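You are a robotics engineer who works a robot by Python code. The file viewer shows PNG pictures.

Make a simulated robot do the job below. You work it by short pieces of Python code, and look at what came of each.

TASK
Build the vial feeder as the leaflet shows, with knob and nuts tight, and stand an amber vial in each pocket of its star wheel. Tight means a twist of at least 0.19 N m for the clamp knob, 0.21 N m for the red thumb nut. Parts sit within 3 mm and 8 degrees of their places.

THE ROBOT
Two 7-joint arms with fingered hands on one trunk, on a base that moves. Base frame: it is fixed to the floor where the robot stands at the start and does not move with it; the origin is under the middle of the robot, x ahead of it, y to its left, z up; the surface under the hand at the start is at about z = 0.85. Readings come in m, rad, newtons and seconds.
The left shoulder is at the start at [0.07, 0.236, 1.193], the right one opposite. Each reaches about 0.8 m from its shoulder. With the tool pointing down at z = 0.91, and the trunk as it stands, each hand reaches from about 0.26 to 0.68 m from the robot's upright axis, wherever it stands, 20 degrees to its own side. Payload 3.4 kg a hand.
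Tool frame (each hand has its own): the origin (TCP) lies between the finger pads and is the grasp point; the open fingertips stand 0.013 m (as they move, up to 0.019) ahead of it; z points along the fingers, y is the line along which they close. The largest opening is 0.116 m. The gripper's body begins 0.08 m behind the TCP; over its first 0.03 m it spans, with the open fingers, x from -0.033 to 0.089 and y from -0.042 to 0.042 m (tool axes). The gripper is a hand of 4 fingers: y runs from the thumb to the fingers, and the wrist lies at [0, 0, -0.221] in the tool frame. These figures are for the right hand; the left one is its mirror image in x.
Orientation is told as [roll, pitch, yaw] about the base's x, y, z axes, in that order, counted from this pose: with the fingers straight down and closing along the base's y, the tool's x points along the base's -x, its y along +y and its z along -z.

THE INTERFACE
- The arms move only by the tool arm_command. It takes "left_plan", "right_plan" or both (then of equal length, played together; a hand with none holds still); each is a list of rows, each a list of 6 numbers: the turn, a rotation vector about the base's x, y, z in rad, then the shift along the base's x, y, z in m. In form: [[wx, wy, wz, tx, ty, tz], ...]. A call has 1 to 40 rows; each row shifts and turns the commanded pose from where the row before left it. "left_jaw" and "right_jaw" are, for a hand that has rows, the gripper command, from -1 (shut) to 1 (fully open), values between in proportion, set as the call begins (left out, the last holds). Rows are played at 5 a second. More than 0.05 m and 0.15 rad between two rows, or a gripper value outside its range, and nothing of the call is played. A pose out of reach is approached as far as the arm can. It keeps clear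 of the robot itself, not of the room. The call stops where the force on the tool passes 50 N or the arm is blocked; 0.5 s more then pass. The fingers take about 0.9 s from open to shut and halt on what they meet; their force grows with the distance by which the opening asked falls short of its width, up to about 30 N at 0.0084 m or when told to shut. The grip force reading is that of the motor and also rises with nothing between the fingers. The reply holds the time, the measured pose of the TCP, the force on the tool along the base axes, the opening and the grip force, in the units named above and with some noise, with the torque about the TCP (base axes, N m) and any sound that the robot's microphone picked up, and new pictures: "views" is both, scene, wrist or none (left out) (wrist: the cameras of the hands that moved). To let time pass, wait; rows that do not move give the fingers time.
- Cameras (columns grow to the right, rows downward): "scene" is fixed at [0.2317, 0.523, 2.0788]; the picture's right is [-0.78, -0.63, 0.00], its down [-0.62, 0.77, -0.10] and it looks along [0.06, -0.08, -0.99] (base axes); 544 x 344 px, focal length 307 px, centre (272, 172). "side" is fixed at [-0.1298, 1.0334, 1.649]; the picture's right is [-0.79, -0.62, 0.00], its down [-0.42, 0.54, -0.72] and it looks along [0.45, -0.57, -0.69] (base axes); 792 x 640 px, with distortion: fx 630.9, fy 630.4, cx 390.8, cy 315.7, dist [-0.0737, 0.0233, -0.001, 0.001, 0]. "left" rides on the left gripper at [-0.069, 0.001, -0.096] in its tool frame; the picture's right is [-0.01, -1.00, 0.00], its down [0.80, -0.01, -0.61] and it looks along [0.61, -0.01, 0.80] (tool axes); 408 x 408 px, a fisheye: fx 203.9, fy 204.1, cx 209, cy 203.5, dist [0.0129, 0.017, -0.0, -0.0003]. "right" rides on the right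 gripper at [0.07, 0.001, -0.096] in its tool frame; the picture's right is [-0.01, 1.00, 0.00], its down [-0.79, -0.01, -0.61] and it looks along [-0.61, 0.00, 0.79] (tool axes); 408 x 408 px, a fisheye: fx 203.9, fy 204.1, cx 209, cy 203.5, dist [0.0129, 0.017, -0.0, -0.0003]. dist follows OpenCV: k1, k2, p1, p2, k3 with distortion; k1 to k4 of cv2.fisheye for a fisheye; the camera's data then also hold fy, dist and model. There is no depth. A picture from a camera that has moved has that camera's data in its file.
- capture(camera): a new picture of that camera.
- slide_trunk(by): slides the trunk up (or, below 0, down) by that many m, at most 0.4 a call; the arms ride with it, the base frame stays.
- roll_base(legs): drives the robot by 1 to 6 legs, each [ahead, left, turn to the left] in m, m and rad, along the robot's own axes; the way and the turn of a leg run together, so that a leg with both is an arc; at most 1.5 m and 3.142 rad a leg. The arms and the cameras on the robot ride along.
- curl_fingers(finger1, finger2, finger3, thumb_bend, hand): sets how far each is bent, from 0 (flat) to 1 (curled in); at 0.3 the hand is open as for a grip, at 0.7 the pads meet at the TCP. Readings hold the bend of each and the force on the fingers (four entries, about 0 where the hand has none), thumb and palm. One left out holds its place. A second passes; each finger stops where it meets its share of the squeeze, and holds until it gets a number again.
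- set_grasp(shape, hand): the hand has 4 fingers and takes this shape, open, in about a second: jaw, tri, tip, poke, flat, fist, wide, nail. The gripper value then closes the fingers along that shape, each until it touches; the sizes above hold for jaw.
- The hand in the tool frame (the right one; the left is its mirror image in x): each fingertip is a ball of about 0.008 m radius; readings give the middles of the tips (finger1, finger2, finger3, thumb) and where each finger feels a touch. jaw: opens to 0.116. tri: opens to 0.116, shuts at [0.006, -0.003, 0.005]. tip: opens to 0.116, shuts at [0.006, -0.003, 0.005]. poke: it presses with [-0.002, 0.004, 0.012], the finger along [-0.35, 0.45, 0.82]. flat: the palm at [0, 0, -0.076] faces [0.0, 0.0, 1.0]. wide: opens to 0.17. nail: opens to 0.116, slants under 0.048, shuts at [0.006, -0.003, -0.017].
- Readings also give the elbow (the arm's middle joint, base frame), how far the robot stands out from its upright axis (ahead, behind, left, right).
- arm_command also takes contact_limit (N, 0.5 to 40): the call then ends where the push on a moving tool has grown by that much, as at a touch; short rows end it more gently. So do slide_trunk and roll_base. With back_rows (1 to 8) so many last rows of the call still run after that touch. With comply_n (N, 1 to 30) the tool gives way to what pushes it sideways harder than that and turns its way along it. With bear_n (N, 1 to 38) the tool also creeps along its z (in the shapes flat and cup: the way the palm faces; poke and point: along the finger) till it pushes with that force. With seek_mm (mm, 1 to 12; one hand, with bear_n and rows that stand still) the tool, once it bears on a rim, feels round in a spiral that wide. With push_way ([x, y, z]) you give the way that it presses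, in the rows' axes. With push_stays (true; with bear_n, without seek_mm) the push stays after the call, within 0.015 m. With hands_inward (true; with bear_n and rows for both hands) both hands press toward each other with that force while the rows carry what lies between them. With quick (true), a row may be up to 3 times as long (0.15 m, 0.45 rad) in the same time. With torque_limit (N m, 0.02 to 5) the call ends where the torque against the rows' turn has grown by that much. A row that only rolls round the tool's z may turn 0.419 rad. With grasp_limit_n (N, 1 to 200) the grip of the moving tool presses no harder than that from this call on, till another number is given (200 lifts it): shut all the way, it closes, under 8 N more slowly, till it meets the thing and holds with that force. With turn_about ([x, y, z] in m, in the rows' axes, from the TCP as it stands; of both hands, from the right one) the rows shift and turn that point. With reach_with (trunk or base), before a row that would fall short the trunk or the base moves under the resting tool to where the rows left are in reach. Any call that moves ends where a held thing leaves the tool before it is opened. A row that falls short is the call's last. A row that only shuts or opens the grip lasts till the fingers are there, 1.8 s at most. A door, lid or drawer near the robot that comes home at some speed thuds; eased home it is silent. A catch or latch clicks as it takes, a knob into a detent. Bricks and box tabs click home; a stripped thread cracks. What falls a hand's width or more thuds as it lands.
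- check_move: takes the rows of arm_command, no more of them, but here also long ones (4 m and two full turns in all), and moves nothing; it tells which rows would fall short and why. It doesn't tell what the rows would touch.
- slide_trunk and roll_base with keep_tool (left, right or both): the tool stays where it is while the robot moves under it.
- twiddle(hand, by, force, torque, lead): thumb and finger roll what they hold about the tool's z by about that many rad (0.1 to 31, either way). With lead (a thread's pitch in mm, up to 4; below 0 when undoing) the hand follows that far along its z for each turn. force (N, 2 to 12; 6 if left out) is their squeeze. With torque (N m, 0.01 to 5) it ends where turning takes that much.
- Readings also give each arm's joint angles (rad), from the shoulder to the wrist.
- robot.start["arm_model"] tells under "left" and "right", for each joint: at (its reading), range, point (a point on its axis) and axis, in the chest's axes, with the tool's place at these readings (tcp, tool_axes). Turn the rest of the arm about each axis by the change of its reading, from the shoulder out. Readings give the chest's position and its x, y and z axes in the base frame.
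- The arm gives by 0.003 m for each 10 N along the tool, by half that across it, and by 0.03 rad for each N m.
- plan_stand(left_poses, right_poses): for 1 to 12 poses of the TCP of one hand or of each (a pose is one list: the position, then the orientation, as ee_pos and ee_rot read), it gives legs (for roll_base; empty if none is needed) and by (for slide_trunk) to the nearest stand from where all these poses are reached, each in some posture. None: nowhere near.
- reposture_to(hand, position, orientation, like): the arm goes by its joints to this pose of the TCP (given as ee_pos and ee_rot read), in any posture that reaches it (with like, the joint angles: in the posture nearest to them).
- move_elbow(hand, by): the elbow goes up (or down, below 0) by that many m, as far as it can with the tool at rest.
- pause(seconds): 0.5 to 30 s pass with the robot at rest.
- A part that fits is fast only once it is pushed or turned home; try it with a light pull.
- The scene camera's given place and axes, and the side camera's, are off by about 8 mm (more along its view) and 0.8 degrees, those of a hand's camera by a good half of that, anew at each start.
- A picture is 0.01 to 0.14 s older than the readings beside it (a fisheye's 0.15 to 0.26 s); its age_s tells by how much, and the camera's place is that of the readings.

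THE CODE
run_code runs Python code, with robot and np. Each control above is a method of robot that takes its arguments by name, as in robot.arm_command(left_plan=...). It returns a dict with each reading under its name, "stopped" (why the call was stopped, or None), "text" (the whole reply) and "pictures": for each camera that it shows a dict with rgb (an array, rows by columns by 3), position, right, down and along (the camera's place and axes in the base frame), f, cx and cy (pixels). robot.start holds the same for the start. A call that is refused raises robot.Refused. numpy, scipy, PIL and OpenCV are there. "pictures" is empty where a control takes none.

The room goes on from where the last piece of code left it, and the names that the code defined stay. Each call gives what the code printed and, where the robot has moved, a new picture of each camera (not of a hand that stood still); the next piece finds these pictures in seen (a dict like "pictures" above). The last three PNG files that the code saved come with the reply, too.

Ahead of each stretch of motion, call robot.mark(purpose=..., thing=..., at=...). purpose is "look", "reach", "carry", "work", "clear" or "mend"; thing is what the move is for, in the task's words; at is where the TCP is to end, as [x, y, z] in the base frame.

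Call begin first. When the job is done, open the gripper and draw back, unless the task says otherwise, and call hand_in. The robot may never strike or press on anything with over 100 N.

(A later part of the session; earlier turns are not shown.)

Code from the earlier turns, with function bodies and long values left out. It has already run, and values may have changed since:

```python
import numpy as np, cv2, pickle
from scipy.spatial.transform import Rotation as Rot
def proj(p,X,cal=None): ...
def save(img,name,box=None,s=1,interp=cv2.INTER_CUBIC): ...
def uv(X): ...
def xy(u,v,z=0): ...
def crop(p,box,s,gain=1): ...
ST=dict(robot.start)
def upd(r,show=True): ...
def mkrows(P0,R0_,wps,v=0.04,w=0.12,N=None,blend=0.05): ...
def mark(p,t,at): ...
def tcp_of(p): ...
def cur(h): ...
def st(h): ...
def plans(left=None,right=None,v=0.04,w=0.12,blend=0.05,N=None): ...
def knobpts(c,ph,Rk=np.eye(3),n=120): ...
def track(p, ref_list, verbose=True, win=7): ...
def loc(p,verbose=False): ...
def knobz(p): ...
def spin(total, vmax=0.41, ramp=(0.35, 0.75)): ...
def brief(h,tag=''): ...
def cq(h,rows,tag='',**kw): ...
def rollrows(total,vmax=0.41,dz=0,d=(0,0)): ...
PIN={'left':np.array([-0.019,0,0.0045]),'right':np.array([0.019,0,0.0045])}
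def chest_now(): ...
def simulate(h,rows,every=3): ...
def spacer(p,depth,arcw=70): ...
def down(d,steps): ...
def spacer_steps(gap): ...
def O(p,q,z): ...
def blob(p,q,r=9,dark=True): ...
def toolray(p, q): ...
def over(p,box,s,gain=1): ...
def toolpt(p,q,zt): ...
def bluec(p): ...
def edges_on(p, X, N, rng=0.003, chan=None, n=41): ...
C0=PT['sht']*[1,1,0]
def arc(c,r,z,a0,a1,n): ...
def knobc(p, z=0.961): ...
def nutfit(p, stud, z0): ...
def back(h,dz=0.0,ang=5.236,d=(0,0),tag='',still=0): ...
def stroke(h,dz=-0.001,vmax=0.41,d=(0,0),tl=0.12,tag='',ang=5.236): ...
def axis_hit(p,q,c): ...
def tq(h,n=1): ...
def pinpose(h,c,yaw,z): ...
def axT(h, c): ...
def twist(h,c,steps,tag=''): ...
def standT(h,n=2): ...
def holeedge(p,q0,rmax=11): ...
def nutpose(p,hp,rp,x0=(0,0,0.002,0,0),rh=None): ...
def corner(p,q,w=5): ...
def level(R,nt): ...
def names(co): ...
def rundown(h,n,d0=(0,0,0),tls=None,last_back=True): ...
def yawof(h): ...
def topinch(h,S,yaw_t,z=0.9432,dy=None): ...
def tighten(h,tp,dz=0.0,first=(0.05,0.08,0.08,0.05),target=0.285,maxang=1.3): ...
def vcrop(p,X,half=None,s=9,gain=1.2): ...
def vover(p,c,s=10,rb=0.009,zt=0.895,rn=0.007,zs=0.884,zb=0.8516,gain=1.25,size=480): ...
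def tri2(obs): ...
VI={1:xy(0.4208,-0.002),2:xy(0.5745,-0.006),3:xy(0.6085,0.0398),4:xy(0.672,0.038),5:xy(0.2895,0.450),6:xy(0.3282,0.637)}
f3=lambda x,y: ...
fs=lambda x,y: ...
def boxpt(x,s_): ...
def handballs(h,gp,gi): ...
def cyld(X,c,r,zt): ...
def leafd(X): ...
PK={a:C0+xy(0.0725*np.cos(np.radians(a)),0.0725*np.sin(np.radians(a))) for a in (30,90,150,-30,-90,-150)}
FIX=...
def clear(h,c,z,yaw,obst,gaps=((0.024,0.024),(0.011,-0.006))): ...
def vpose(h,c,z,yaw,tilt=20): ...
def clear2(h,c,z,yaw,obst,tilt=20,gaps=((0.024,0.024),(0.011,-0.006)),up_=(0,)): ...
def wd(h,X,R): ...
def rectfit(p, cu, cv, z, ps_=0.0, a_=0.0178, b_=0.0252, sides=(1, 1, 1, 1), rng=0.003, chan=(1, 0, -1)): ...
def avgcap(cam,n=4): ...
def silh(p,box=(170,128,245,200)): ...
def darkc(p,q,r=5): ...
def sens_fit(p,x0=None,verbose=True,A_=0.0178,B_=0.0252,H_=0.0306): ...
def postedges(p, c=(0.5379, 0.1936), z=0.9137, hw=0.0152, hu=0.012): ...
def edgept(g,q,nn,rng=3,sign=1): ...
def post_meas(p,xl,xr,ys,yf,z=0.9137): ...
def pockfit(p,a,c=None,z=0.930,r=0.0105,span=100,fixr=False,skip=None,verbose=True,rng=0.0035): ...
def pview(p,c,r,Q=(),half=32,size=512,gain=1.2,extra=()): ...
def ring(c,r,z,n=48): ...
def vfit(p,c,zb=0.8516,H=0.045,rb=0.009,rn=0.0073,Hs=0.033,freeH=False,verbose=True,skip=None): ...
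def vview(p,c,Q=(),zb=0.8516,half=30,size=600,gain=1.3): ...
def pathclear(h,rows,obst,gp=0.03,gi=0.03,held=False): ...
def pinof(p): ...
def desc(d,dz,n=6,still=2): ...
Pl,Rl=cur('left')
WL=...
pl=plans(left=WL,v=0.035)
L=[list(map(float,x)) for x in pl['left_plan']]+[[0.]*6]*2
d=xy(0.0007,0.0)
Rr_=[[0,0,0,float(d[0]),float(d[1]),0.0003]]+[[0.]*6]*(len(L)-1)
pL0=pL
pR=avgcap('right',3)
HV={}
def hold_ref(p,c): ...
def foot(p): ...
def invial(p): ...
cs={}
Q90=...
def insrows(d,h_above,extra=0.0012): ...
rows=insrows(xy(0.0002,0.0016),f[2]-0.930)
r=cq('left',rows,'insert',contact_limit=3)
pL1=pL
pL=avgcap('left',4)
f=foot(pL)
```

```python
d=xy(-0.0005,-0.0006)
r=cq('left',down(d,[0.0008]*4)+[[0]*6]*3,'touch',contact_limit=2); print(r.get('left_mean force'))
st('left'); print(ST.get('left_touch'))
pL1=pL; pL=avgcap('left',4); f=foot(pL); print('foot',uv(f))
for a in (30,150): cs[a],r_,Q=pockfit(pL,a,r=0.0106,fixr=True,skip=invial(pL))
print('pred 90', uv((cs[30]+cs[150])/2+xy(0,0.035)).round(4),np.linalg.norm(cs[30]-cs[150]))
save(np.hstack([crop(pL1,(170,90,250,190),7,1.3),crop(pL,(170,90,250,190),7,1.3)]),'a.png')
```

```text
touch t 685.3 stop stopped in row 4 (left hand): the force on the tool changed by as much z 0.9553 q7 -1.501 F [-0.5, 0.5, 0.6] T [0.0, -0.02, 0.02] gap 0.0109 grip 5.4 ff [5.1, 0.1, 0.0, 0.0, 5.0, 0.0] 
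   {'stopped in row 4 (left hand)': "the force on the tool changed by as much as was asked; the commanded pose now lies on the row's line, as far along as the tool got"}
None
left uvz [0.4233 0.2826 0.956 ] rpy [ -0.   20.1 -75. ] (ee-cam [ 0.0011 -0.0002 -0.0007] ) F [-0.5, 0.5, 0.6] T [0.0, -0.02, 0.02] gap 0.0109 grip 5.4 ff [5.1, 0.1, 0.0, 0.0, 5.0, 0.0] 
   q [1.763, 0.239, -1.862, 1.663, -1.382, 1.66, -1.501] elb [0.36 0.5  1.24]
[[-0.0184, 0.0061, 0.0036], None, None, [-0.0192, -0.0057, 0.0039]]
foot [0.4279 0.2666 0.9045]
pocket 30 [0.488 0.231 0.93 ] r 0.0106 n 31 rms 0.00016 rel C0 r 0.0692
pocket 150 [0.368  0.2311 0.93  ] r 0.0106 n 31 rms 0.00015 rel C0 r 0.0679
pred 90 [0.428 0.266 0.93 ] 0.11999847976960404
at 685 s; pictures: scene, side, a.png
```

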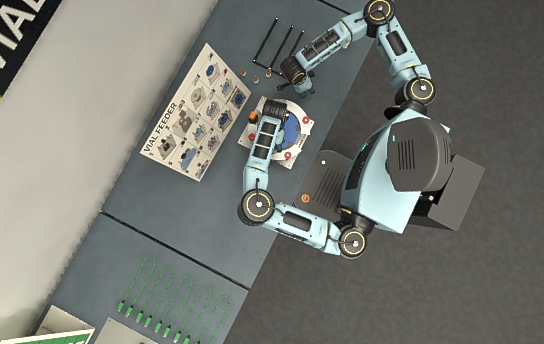

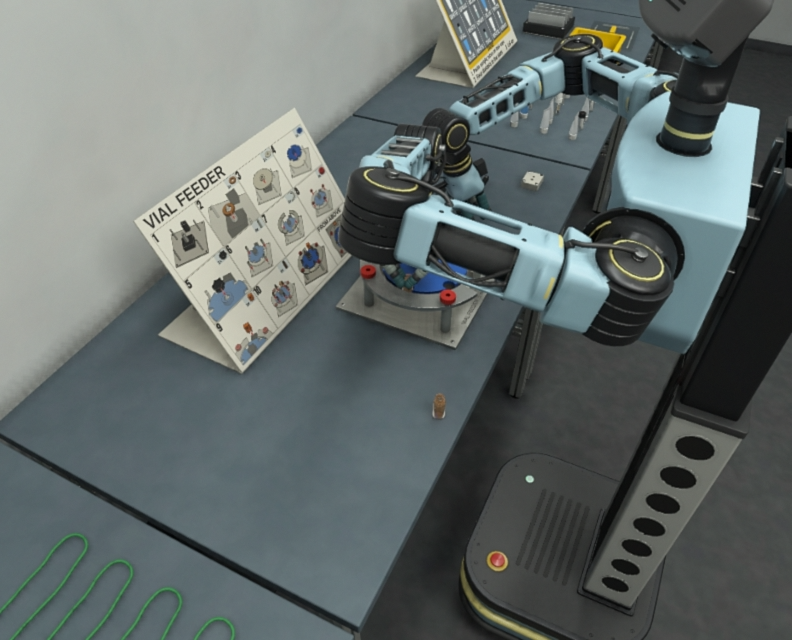

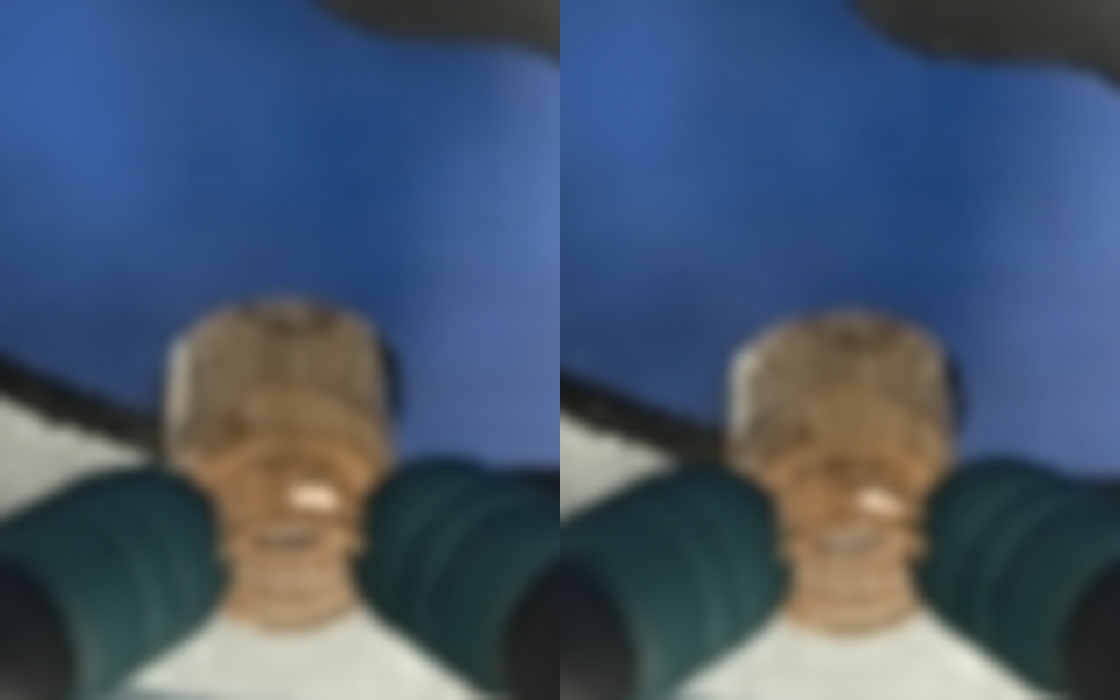

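```python
def fl(rows): return [list(map(float,x)) for x in rows]
Z=[[0.]*6]
PLACED=[90]
def obst(skipv=()): return FIX+[(PK[a],0.009,0.95) for a in PLACED]+[(VI[k],0.009,0.897) for k in LEFTV if k not in skipv]
LEFTV=[2,3,4,5]
Pl,Rl=cur('left'); Pr,Rr=cur('right')
WL=[(Pl+[0,0,0.04],Rl,0.015),vpose('left',xy(0.33,0.39),0.99,-45),vpose('left',VI[5],0.96,-30),vpose('left',VI[5],0.927,-30)]
WR=[(Pr+[0,0,0.075],Rr,0.03),vpose('right',xy(0.40,0.07),1.005,-135),vpose('right',PK[-150]+xy(0.005,-0.015),1.005,-135),vpose('right',PK[-150],0.9855,-135)]
Lr=fl(mkrows(Pl,Rl,WL,0.035,0.12,None,0.05)); Rr_=fl(mkrows(Pr,Rr,WR,0.035,0.12,len(Lr)+1,0.05))
L=Z*3+Lr+Z*3; Rw=Z*3+Rr_+Z*2
print(len(L),len(Rw),robot.check_move(left_plan=L,right_plan=Rw)['text'])
print(pathclear('left',L,obst(),0.025,0.025)); print(pathclear('right',Rw,obst(),0.011,-0.004,held=True))
def handdist(L,Rw):
    S={}
    for h,rows in (('left',L),('right',Rw)):
        P,R=cur(h); B,rs=handballs(h,0.025,0.025); B=np.vstack([B,[0,0,-0.221]]); rs=np.r_[rs,0.06]; S[h]=[]
        for rw in rows: P=P+rw[3:]; R=Rot.from_rotvec(rw[:3]).as_matrix()@R; S[h].append(P+B@R.T)
    return np.array([(np.linalg.norm(a[:,None]-b[None],axis=2)-rs[:,None]-rs[None]).min() for a,b in zip(S['left'],S['right'])]).round(3)
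print(handdist(L,Rw))
```

```text
20 20 every row is in reach
left fingertips at the last pose, as now bent (base frame): [[0.195, 0.512, 0.928], [0.16, 0.518, 0.942], [0.156, 0.505, 0.942], [0.188, 0.489, 0.928]]
right fingertips at the last pose, as now bent (base frame): [[0.337, 0.227, 0.985], [0.313, 0.2, 1.0], [0.301, 0.208, 1.0], [0.315, 0.24, 0.985]]
[ 4  4  4  4 22 31 41 44 52 65 80 94 82 68 53 32 25 25 25 25]
[38 38 38 40 50 64 78 81 80 75 61 47 35 27 22 21 21 22 22 22]
[0.056 0.056 0.056 0.057 0.061 0.075 0.09  0.101 0.107 0.112 0.117 0.123 0.127 0.132 0.135 0.129 0.117 0.113 0.113 0.113]
at 685 s; pictures: scene, side
```

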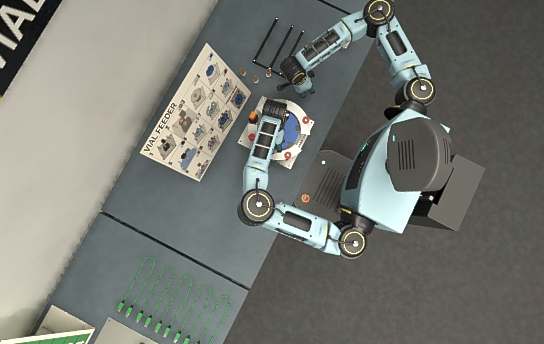

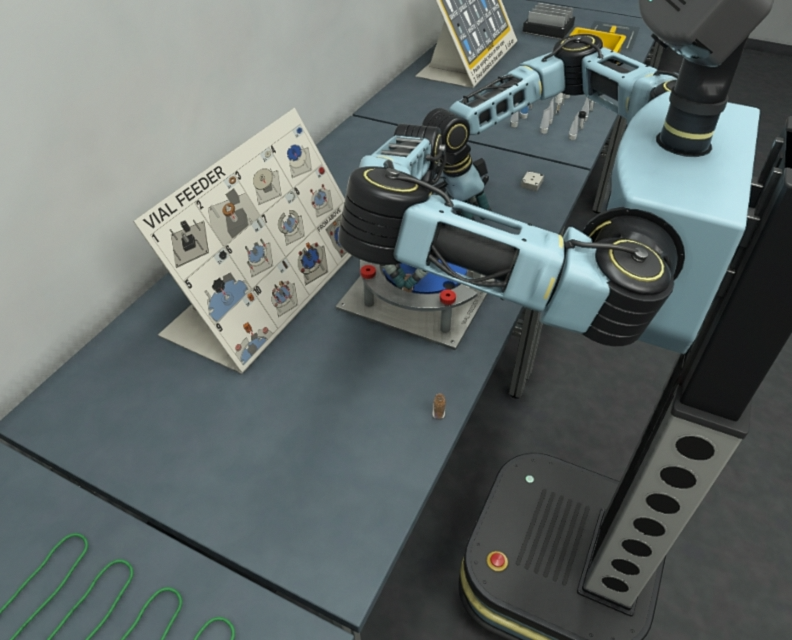

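```python
mark('carry','amber vial',WR[-1][0])
pR0=pR
r=robot.arm_command(left_plan=L,right_plan=Rw,left_jaw=-0.55); upd(r); print(r.get('heard'))
st('left'); st('right'); print(ST.get('right_touch'))
pL=avgcap('left',3); pR=avgcap('right',4)
c5,Q=vfit(pL,VI[5]); c5b,_=vfit(pL,c5,freeH=True); print('L pinch',uv(pinof(pL)),'delta',uv((c5+c5b)/2-pinof(pL))[:2])
def pocketdelta(p,a,others=True):
    f=foot(p); sk=invial(p); c,r_,Q=pockfit(p,a,r=0.0106,fixr=True,skip=sk); out=[]
    for b in (a-60,a+60):
        b=(b+180)%360-180
        if b in PLACED: continue
        try:
            cb,_,Qb=pockfit(p,b,r=0.0106,fixr=True,skip=sk)
            print('   via',b,uv(cb+PK[a]-PK[b]).round(4),'dist',np.linalg.norm(cb-c).round(4))
        except Exception as e: print(b,e)
    print('foot',uv(f),'delta',uv(c-f)); 
    return c-f,pview(p,c,0.0106,Q,extra=[(f,0.009,(0,255,255)),(f+[0,0,0.033],0.009,(255,255,0))],half=50,size=600)
dR,im=pocketdelta(pR,-150)
save(np.hstack([vview(pL,c5,Q),im]),'a.png')
save(np.hstack([crop(pR0,(170,80,250,190),7,1.3),crop(pR,(170,80,250,190),7,1.3)]),'b.png')
```

```text
t 691.2 stopped: None
None
left uvz [0.2753 0.4592 0.9394] rpy [ -0.1  20.3 -30.2] (ee-cam [ 0.002  -0.0005 -0.0015] ) F [-0.3, -0.2, -1.1] T [0.04, -0.02, 0.0] gap 0.0264 grip 0.1 ff [0.1, 0.0, 0.0, 0.1, 0.0, 0.0] 
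   q [1.812, 1.136, -2.014, 2.421, -1.436, 1.609, -0.841] elb [0.23 0.69 1.22]
right uvz [0.3564 0.1518 0.9961] rpy [   0.2  -19.9 -134.8] (ee-cam [-0.0008 -0.0005  0.0003] ) F [-0.4, -0.1, 0.3] T [0.02, -0.02, -0.01] gap 0.0091 grip 6.4 ff [4.8, 0.0, 0.0, 0.1, 4.9, 0.0] 
   q [1.738, 0.387, -1.707, 1.878, 1.909, -1.728, 2.253] elb [ 0.35 -0.09  1.23]
[[0.0175, 0.0074, 0.0049], None, None, [0.017, -0.0053, 0.0044]]
vial [0.2901 0.4486] dr 0.0003 H 0.045 n 98 rms 0.51
vial [0.2892 0.449 ] dr 0.0006 H 0.0429 n 94 rms 0.33
L pinch [0.2893 0.451  0.9286] delta [ 0.0003 -0.0022]
pocket -150 [0.3672 0.1634 0.93  ] r 0.0106 n 29 rms 0.00011 rel C0 r 0.0692
pocket 150 [0.3672 0.2336 0.93  ] r 0.0106 n 31 rms 6e-05 rel C0 r 0.0699
   via 150 [0.3672 0.1636 0.93  ] dist 0.0702
pocket -90 [0.4283 0.1282 0.93  ] r 0.0106 n 31 rms 0.00011 rel C0 r 0.0697
   via -90 [0.3677 0.1632 0.93  ] dist 0.0705
foot [0.3677 0.1634 0.9446] delta [-0.0004  0.     -0.0146]
at 691 s; pictures: scene, right, left, side, a.png, b.png
```

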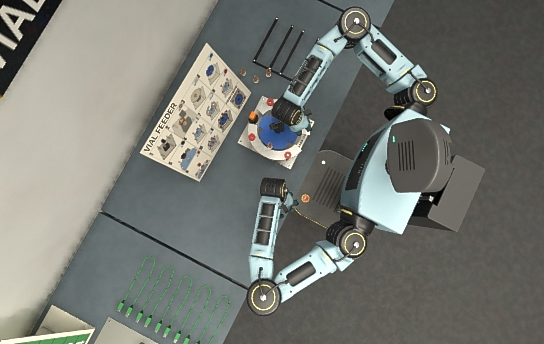

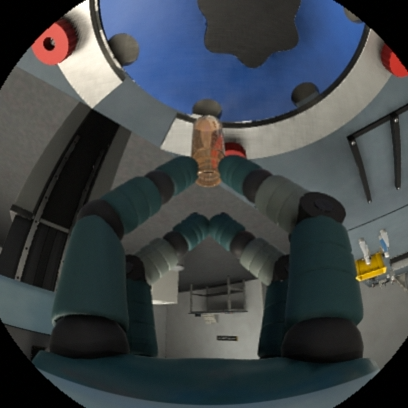

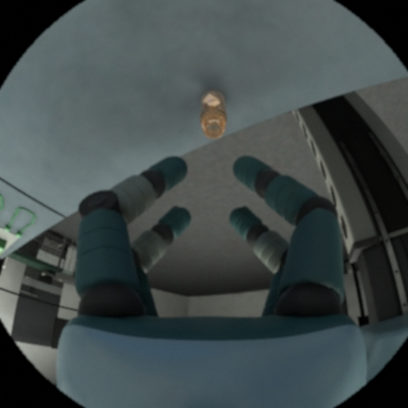

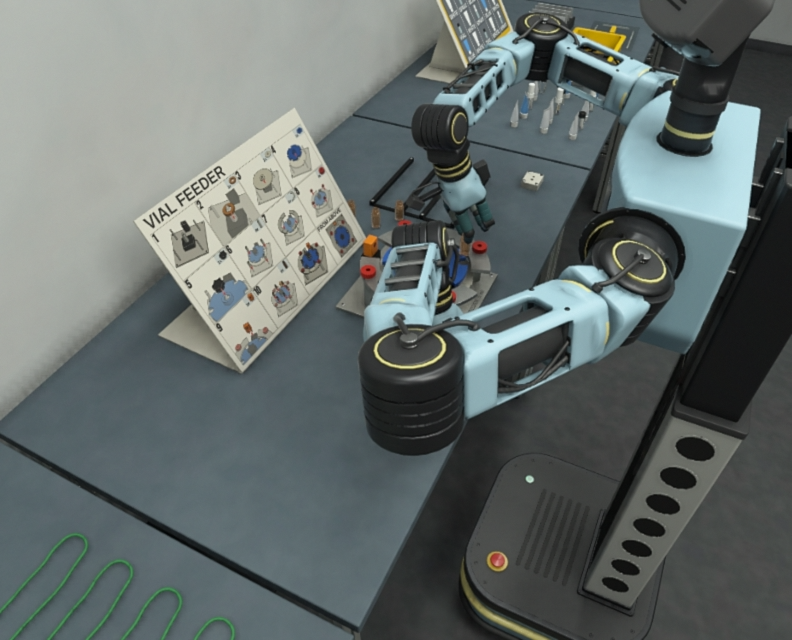

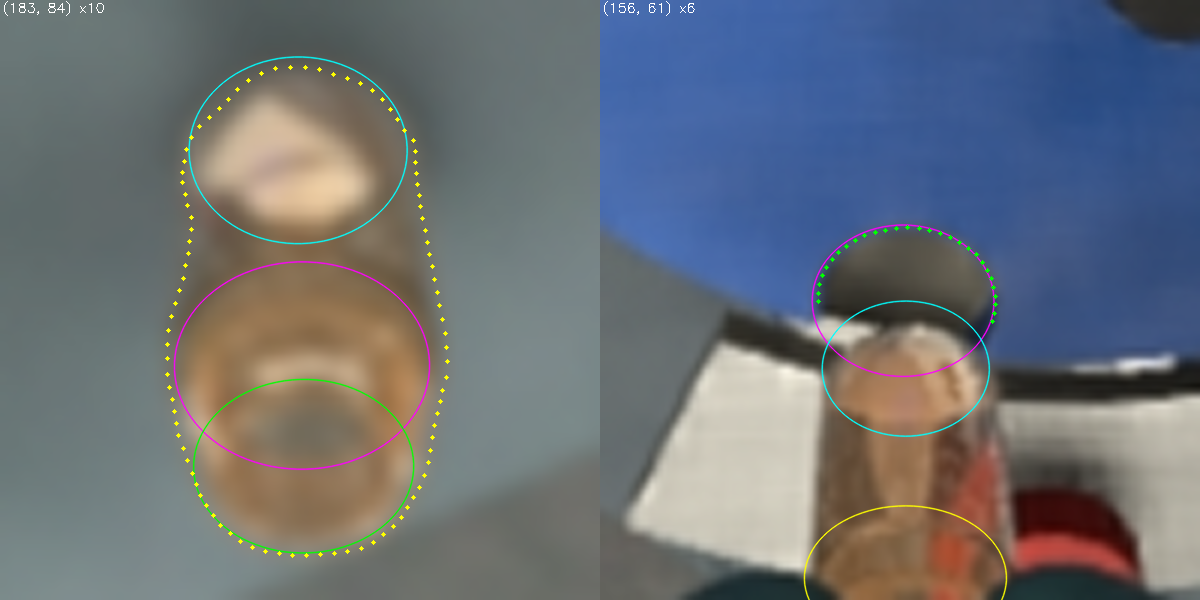

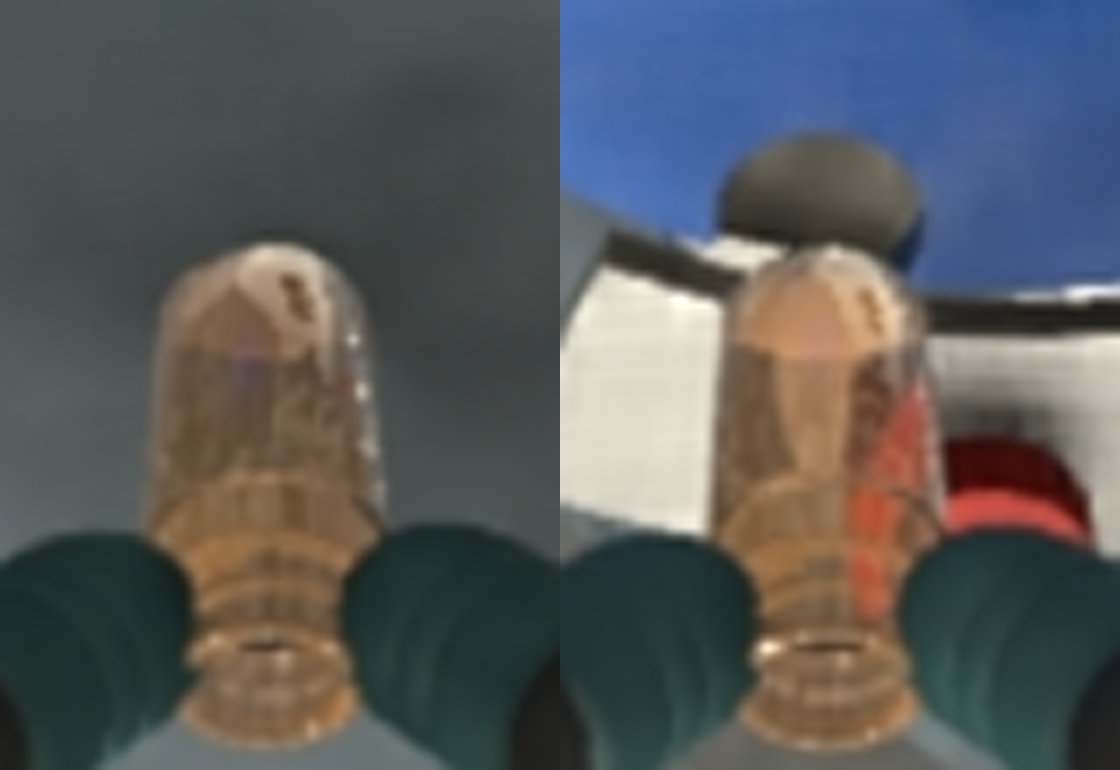

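```python
def footfit(p,c,zb,verbose=True):
    # silhouette fit of a pinched vial: leave out what the fingers hide
    xm=207.5 if p['cam']=='right' else 210.5
    sk=lambda q:(q[1]>150 and not (q[1]>172 and abs(q[0]-xm)<8))
    c1_,Q=vfit(p,c,zb=zb,skip=sk,verbose=verbose); return c1_,Q
cR0,Q=footfit(pR0,xy(0.4202,0.0004),0.8516)
P,R=tcp_of(pR0); print('foot in tool',(R.T@(cR0+[0,0,0.8516]-P)).round(4),'was',HV['right'].round(4))
cL0,QL=footfit(pL0,xy(0.3277,0.6355),0.8516)
P,R=tcp_of(pL0); print('L foot in tool',(R.T@(cL0+[0,0,0.8516]-P)).round(4),'was',HV['left'].round(4))
save(np.hstack([vview(pR0,cR0,Q,half=50),vview(pL0,cL0,QL,half=50)]),'a.png')
```

```text
vial [ 0.4188 -0.0012] dr 0.0007 H 0.045 n 74 rms 0.28
foot in tool [ 0.0307 -0.0002  0.0436] was [ 0.0327 -0.0003  0.0429]
vial [0.3275 0.6358] dr 0.0004 H 0.045 n 73 rms 0.4
L foot in tool [-0.033   0.0003  0.0428] was [-0.0333  0.0003  0.0427]
at 691 s; pictures: a.png
```

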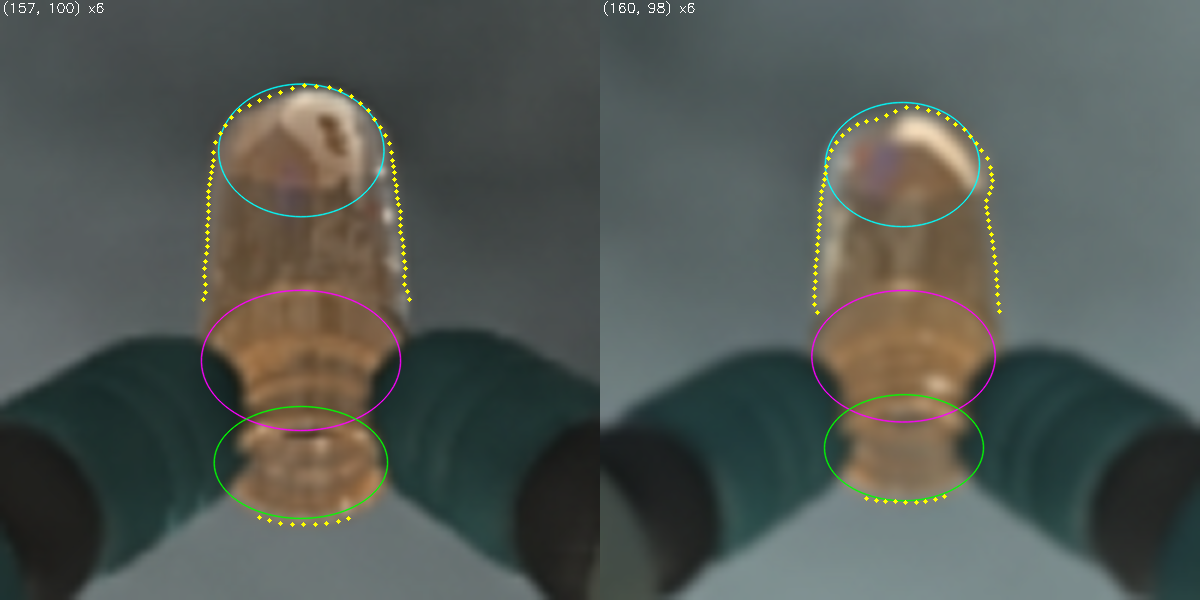

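```python
P,R=tcp_of(pR0); HV['right']=R.T@(cR0+[0,0,0.8516]-P)+np.array([-0.0002,0,0.0001])
dR,im=pocketdelta(pR,-150)
rows=insrows(dR,-dR[2],extra=0.0032); rows=rows[:-4]+[[0,0,0,0,0,-0.0008]]*4+Z*2
dl=((c5+c5b)/2-pinof(pL))*[1,1,0]
L=desc(dl,pinof(pL)[2]-0.892,n=10,still=len(rows)-10)
print(np.sum(rows,0),np.sum(L,0))
mark('carry','amber vial',tcp_of(pR)[0]+np.sum(rows,0)[3:])
r=robot.arm_command(left_plan=L,right_plan=rows,contact_limit=2.5); upd(r); print(r.get('right_mean force'),r.get('heard'))
st('left'); st('right'); print(ST.get('right_touch'))
pR1=pR; pL=avgcap('left',3); pR=avgcap('right',4)
c5,Q=vfit(pL,c5); c5b,_=vfit(pL,c5,freeH=True); print('L pinch',uv(pinof(pL)),'delta',uv((c5+c5b)/2-pinof(pL))[:2])
f=foot(pR); print('foot',uv(f))
for b in (150,-90):
    cb,_,Qb=pockfit(pR,b,r=0.0106,fixr=True); print('   via',b,uv(cb+PK[-150]-PK[b]).round(4))
save(np.hstack([vview(pL,c5,Q,half=50),crop(pR,(158,95,258,195),6,1.3)]),'a.png')
```

```text
pocket -150 [0.3672 0.1634 0.93  ] r 0.0106 n 31 rms 0.00011 rel C0 r 0.0692
pocket 150 [0.3672 0.2336 0.93  ] r 0.0106 n 31 rms 6e-05 rel C0 r 0.0699
   via 150 [0.3672 0.1636 0.93  ] dist 0.0702
pocket -90 [0.4283 0.1282 0.93  ] r 0.0106 n 31 rms 0.00011 rel C0 r 0.0697
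   via -90 [0.3677 0.1632 0.93  ] dist 0.0705
foot [0.3661 0.1616 0.9446] delta [ 0.0011  0.0018 -0.0146]
[ 0.      0.      0.      0.0007  0.002  -0.0428] [ 0.      0.      0.      0.0008 -0.0021 -0.0366]
t 695.5 stopped: stopped in row 19 (right hand): the force on the tool changed by as much as was asked; the commanded pose now lies on the row's line, as far along as the tool got
[-0.28, 0.15, 2.7] None
left uvz [0.2758 0.4585 0.9022] rpy [ -0.1  20.3 -30.2] (ee-cam [-0.0009 -0.0008 -0.0001] ) F [-0.2, 0.0, 1.3] T [0.0, -0.01, 0.0] gap 0.0264 grip 0.0 ff [0.0, 0.1, 0.0, 0.0, 0.0, 0.1] 
   q [1.785, 1.091, -2.112, 2.388, -1.518, 1.518, -0.836] elb [0.24 0.69 1.21]
right uvz [0.3563 0.1529 0.9547] rpy [   0.2  -19.7 -134.9] (ee-cam [ 0.0002 -0.0001 -0.0003] ) F [-0.9, -0.2, 2.8] T [0.03, -0.02, 0.05] gap 0.0091 grip 6.3 ff [4.9, 0.1, 0.0, 0.0, 5.2, 0.1] 
   q [1.688, 0.374, -1.773, 1.869, 1.841, -1.658, 2.246] elb [ 0.35 -0.09  1.22]
[[0.0171, 0.0067, 0.0053], None, None, [0.017, -0.0058, 0.0052]]
vial [0.2917 0.4484] dr 0.0 H 0.045 n 124 rms 0.54
vial [0.2908 0.4489] dr 0.0003 H 0.0435 n 122 rms 0.34
L pinch [0.2898 0.4503 0.8914] delta [ 0.0014 -0.0016]
foot [0.3661 0.1627 0.9033]
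pocket 150 [0.3669 0.2333 0.93  ] r 0.0106 n 31 rms 5e-05 rel C0 r 0.07
   via 150 [0.3669 0.1633 0.93  ]
pocket -90 [0.4283 0.1286 0.93  ] r 0.0106 n 31 rms 6e-05 rel C0 r 0.0692
   via -90 [0.3676 0.1636 0.93  ]
at 695 s; pictures: scene, right, left, side, a.png
```

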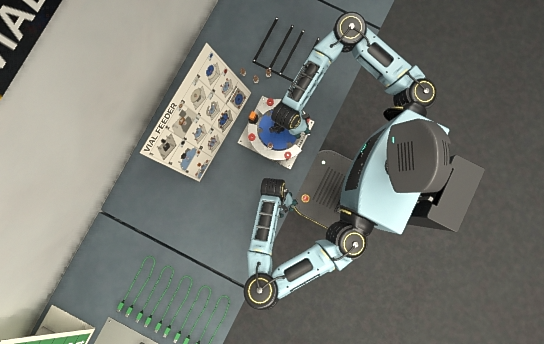

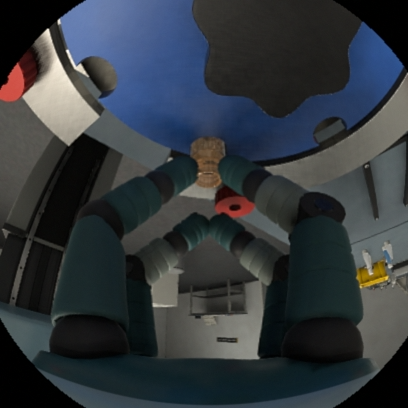

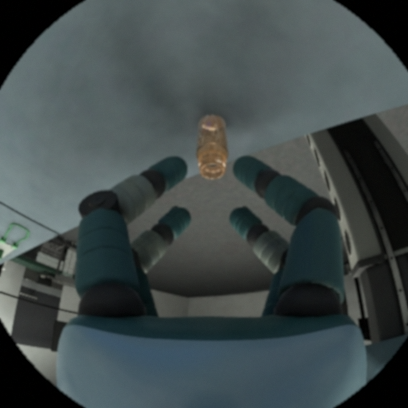

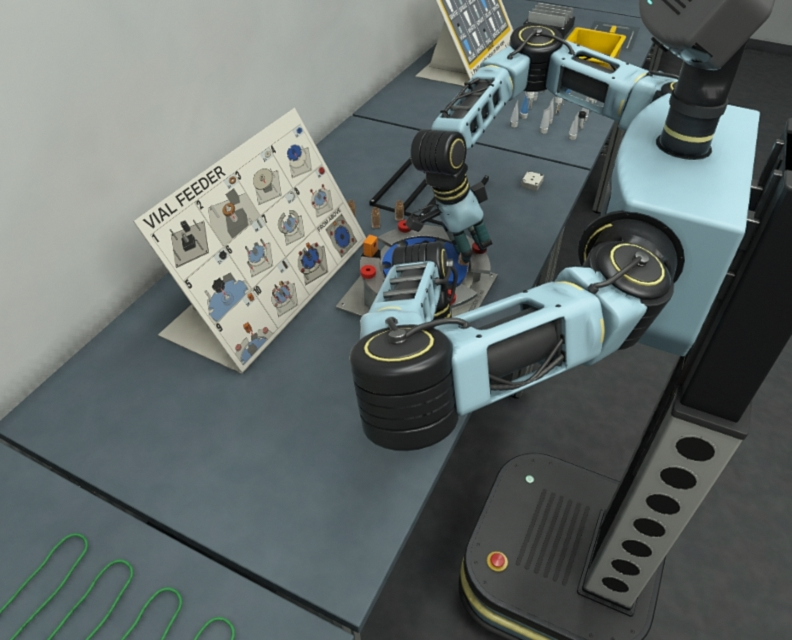

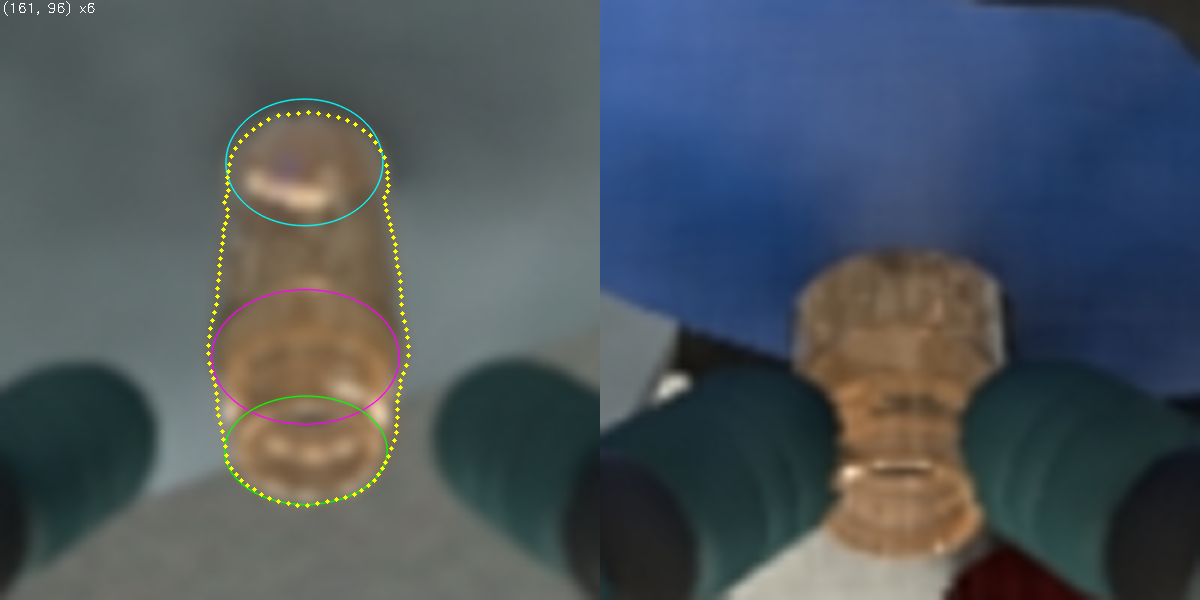

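```python
PLACED=[90,-150]
PIN['right']=np.array([0.020,0,0.0045])
Pr,Rr=cur('right')
WR=[(Pr+[0,0,0.045],Rr,0.015),vpose('right',xy(0.47,0.07),0.995,-128),vpose('right',VI[2],0.965,-120),vpose('right',VI[2],0.927,-120)]
Rw=Z*3+fl(mkrows(Pr,Rr,WR,0.035,0.12,None,0.05))+Z*2
d=xy(0.0006,-0.0016)
L=[[0,0,0,float(d[0]),float(d[1]),0.0006]]+Z*(len(Rw)-1)
print(len(Rw),robot.check_move(left_plan=L,right_plan=Rw)['text'])
cl=pathclear('right',Rw,obst(),0.024,0.024); print(cl); print(handdist(L,Rw))
assert cl[5:].min()>12
mark('reach','amber vial',WR[-1][0])
r=robot.arm_command(left_plan=L,right_plan=Rw,left_jaw=-0.88,right_jaw=-0.56,grasp_limit_n=6); upd(r); print(r.get('heard'))
st('left'); st('right'); print(ST.get('left_touch'))
pL=avgcap('left',3); pR=avgcap('right',4); pL0=pL
cL0,QL=footfit(pL0,c5,0.8516); P,R=tcp_of(pL0); HV['left']=R.T@(cL0+[0,0,0.8516]-P); print('L foot in tool',HV['left'].round(4))
c2,Q=vfit(pR,VI[2]); c2b,_=vfit(pR,c2,freeH=True); print('R pinch',uv(pinof(pR)),'delta',uv((c2+c2b)/2-pinof(pR))[:2])
save(np.hstack([vview(pL0,cL0,QL,half=50),vview(pR,c2,Q)]),'a.png')
```

```text
18 every row is in reach
left fingertips at the last pose, as now bent (base frame): [[0.199, 0.518, 0.892], [0.165, 0.529, 0.905], [0.152, 0.489, 0.905], [0.186, 0.478, 0.892]]
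right fingertips at the last pose, as now bent (base frame): [[0.576, 0.106, 0.927], [0.56, 0.074, 0.942], [0.547, 0.079, 0.942], [0.552, 0.113, 0.927]]
[ 3  3  3  3 21 32 39 57 61 61 60 68 67 52 32 25 25 25]
[0.108 0.108 0.108 0.11  0.118 0.141 0.166 0.192 0.218 0.243 0.267 0.29  0.313 0.333 0.338 0.337 0.337 0.337]
t 699.2 stopped: None
None
left uvz [0.2766 0.4558 0.9039] rpy [ -0.1  20.2 -30.2] (ee-cam [-0.0007  0.0002 -0.0015] ) F [-0.1, 1.1, 0.1] T [-0.01, 0.03, 0.01] gap 0.011 grip 6.4 ff [4.6, 0.0, 0.0, 0.1, 4.9, 0.0] 
   q [1.78, 1.082, -2.112, 2.386, -1.522, 1.511, -0.829] elb [0.24 0.69 1.21]
right uvz [ 0.5661 -0.0203  0.9373] rpy [  -0.3  -20.2 -119.7] (ee-cam [-0.0007 -0.0014  0.0013] ) F [-1.5, -0.8, 0.4] T [0.01, 0.01, 0.02] gap 0.0262 grip 0.1 ff [0.0, 0.1, 0.1, 0.1, 0.0, 0.1] 
   q [1.607, 0.449, -1.805, 1.098, 1.56, -1.716, 1.154] elb [ 0.34 -0.11  1.2 ]
[[-0.0172, 0.0059, 0.0052], None, None, [-0.0189, -0.0085, 0.0035]]
vial [0.2891 0.4472] dr 0.0003 H 0.045 n 72 rms 0.41
L foot in tool [-0.0323 -0.0011  0.0438]
vial [ 0.5769 -0.0027] dr 0.0004 H 0.045 n 97 rms 0.52
vial [ 0.5767 -0.0032] dr 0.0007 H 0.0438 n 99 rms 0.89
R pinch [ 0.5746 -0.0053  0.9262] delta [0.0022 0.0024]
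at 699 s; pictures: scene, right, left, side, a.png
```

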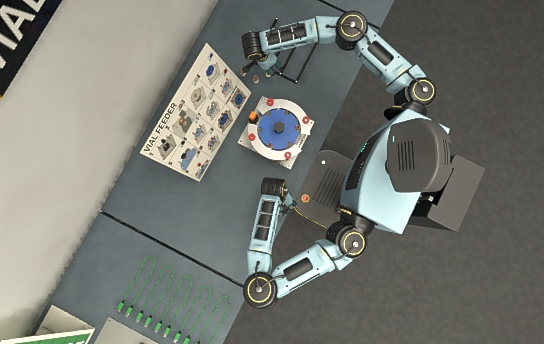

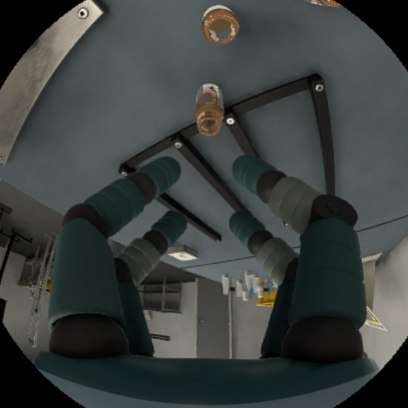

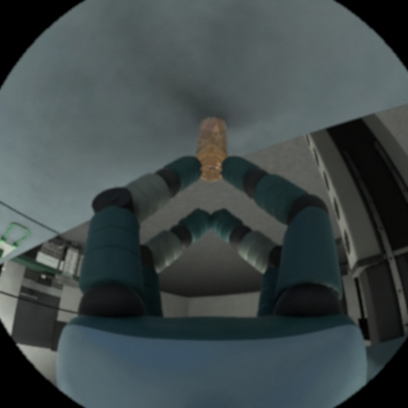

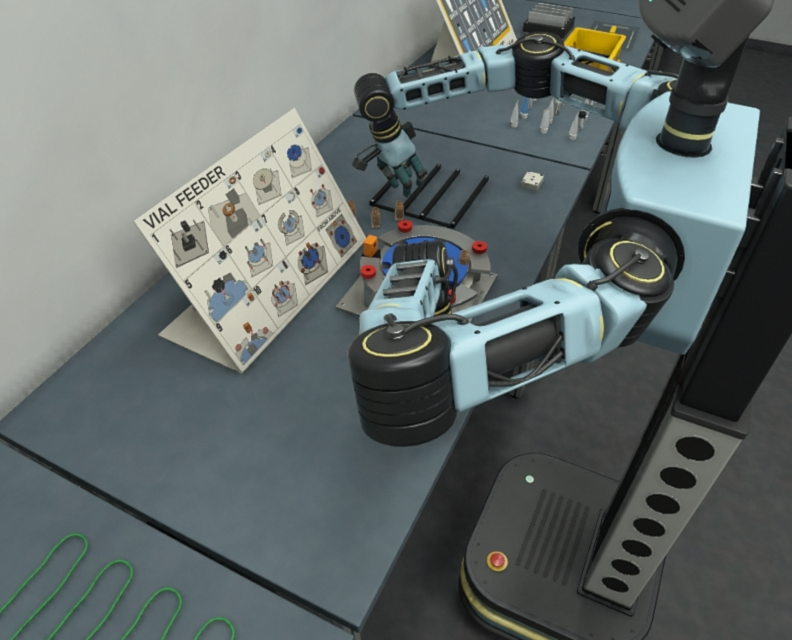

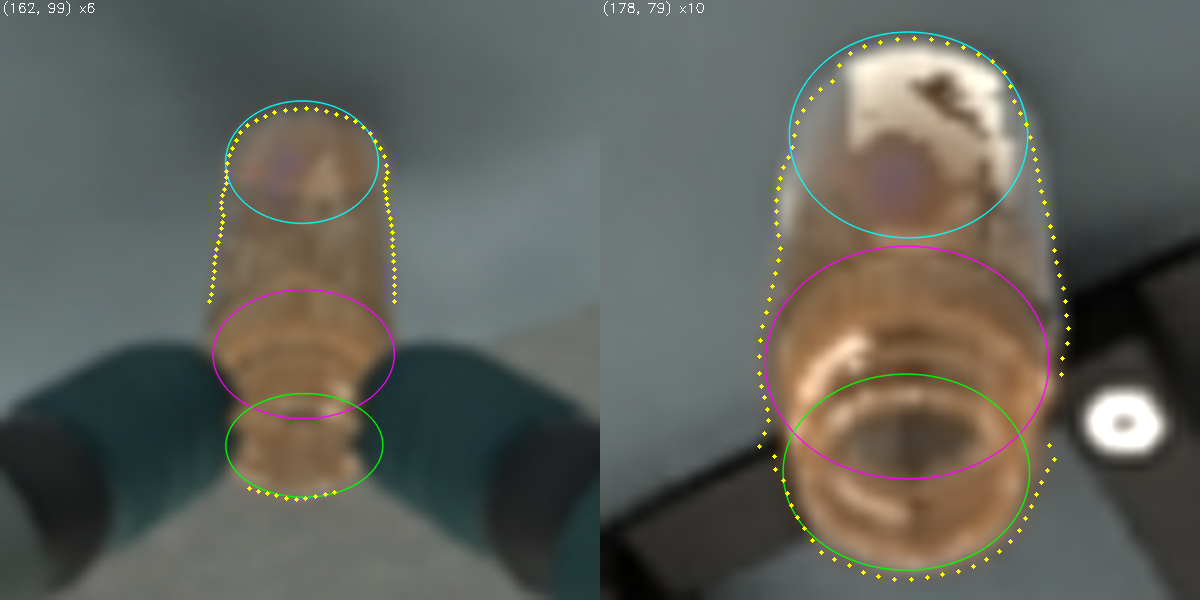

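```python
LEFTV=[2,3,4]
Pl,Rl=cur('left')
WL=[(Pl+[0,0,0.05],Rl,0.025),vpose('left',xy(0.325,0.35),1.008,-30),vpose('left',PK[150]+xy(-0.004,0.012),1.006,-30),vpose('left',PK[150]+xy(0.001,0.001),0.9865,-30)]
L=fl(mkrows(Pl,Rl,WL,0.035,0.12,None,0.03))+Z*2
dr=((c2+c2b)/2-pinof(pR))*[1,1,0]
Rw=desc(dr,pinof(pR)[2]-0.892,n=7,still=len(L)-7)
print(len(L),robot.check_move(left_plan=L,right_plan=Rw)['text'])
cl=pathclear('left',L,obst(),0.011,-0.004,held=True); print(cl); print(pathclear('right',Rw,obst((2,)),0.026,0.026)); print(handdist(L,Rw))
assert cl.min()>12
mark('carry','amber vial',WL[-1][0])
r=robot.arm_command(left_plan=L,right_plan=Rw); upd(r); print(r.get('heard'))
st('left'); st('right'); print(ST.get('left_touch'))
pL=avgcap('left',4); pR=avgcap('right',4)
c2,Q=vfit(pR,c2); c2b,_=vfit(pR,c2,freeH=True); print('R pinch',uv(pinof(pR)),'delta',uv((c2+c2b)/2-pinof(pR))[:2])
dL,im=pocketdelta(pL,150)
save(np.hstack([im,vview(pR,c2,Q,half=50)]),'a.png')
save(np.hstack([crop(pL0,(170,80,250,190),7,1.3),crop(pL,(170,80,250,190),7,1.3)]),'b.png')
```

```text
13 every row is in reach
left fingertips at the last pose, as now bent (base frame): [[0.316, 0.316, 0.986], [0.28, 0.321, 1.001], [0.276, 0.308, 1.001], [0.307, 0.291, 0.986]]
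right fingertips at the last pose, as now bent (base frame): [[0.585, 0.106, 0.892], [0.573, 0.072, 0.905], [0.534, 0.085, 0.905], [0.544, 0.118, 0.892]]
[103 112 113  98  86  62  37  22  21  21  22  22  22]
[48 44 42 40 37 35 34 34 34 34 34 34 34]
[0.336 0.334 0.32  0.297 0.276 0.254 0.224 0.194 0.164 0.147 0.142 0.142 0.142]
t 702.7 stopped: None
None
left uvz [0.3534 0.2431 0.9949] rpy [ -0.1  20.4 -30.2] (ee-cam [-0.0007 -0.0007 -0.0005] ) F [0.0, 0.0, 0.2] T [0.0, 0.01, -0.02] gap 0.0107 grip 6.2 ff [4.5, 0.0, 0.0, 0.1, 4.8, 0.1] 
   q [1.845, 0.253, -1.803, 1.751, -1.058, 1.588, -0.674] elb [0.35 0.5  1.26]
right uvz [ 0.5662 -0.0194  0.9041] rpy [  -0.1  -20.  -119.9] (ee-cam [-0.0003 -0.0018 -0.0006] ) F [-0.3, 0.4, 0.0] T [0.01, 0.02, 0.01] gap 0.0262 grip 0.1 ff [0.0, 0.1, 0.1, 0.0, 0.0, 0.0] 
   q [1.562, 0.429, -1.834, 1.075, 1.552, -1.649, 1.161] elb [ 0.34 -0.1   1.18]
[[-0.0168, 0.0059, 0.005], None, None, [-0.0188, -0.0078, 0.0037]]
vial [ 0.5754 -0.0046] dr 0.0008 H 0.045 n 128 rms 0.96
vial [ 0.5752 -0.005 ] dr 0.001 H 0.044 n 126 rms 0.98
R pinch [ 0.5748 -0.0044  0.893 ] delta [ 0.0005 -0.0004]
pocket 150 [0.3677 0.2335 0.93  ] r 0.0106 n 31 rms 0.00018 rel C0 r 0.0694
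foot [0.3658 0.2345 0.9426] delta [ 0.0019 -0.0011 -0.0126]
at 703 s; pictures: scene, right, left, side, a.png, b.png
```

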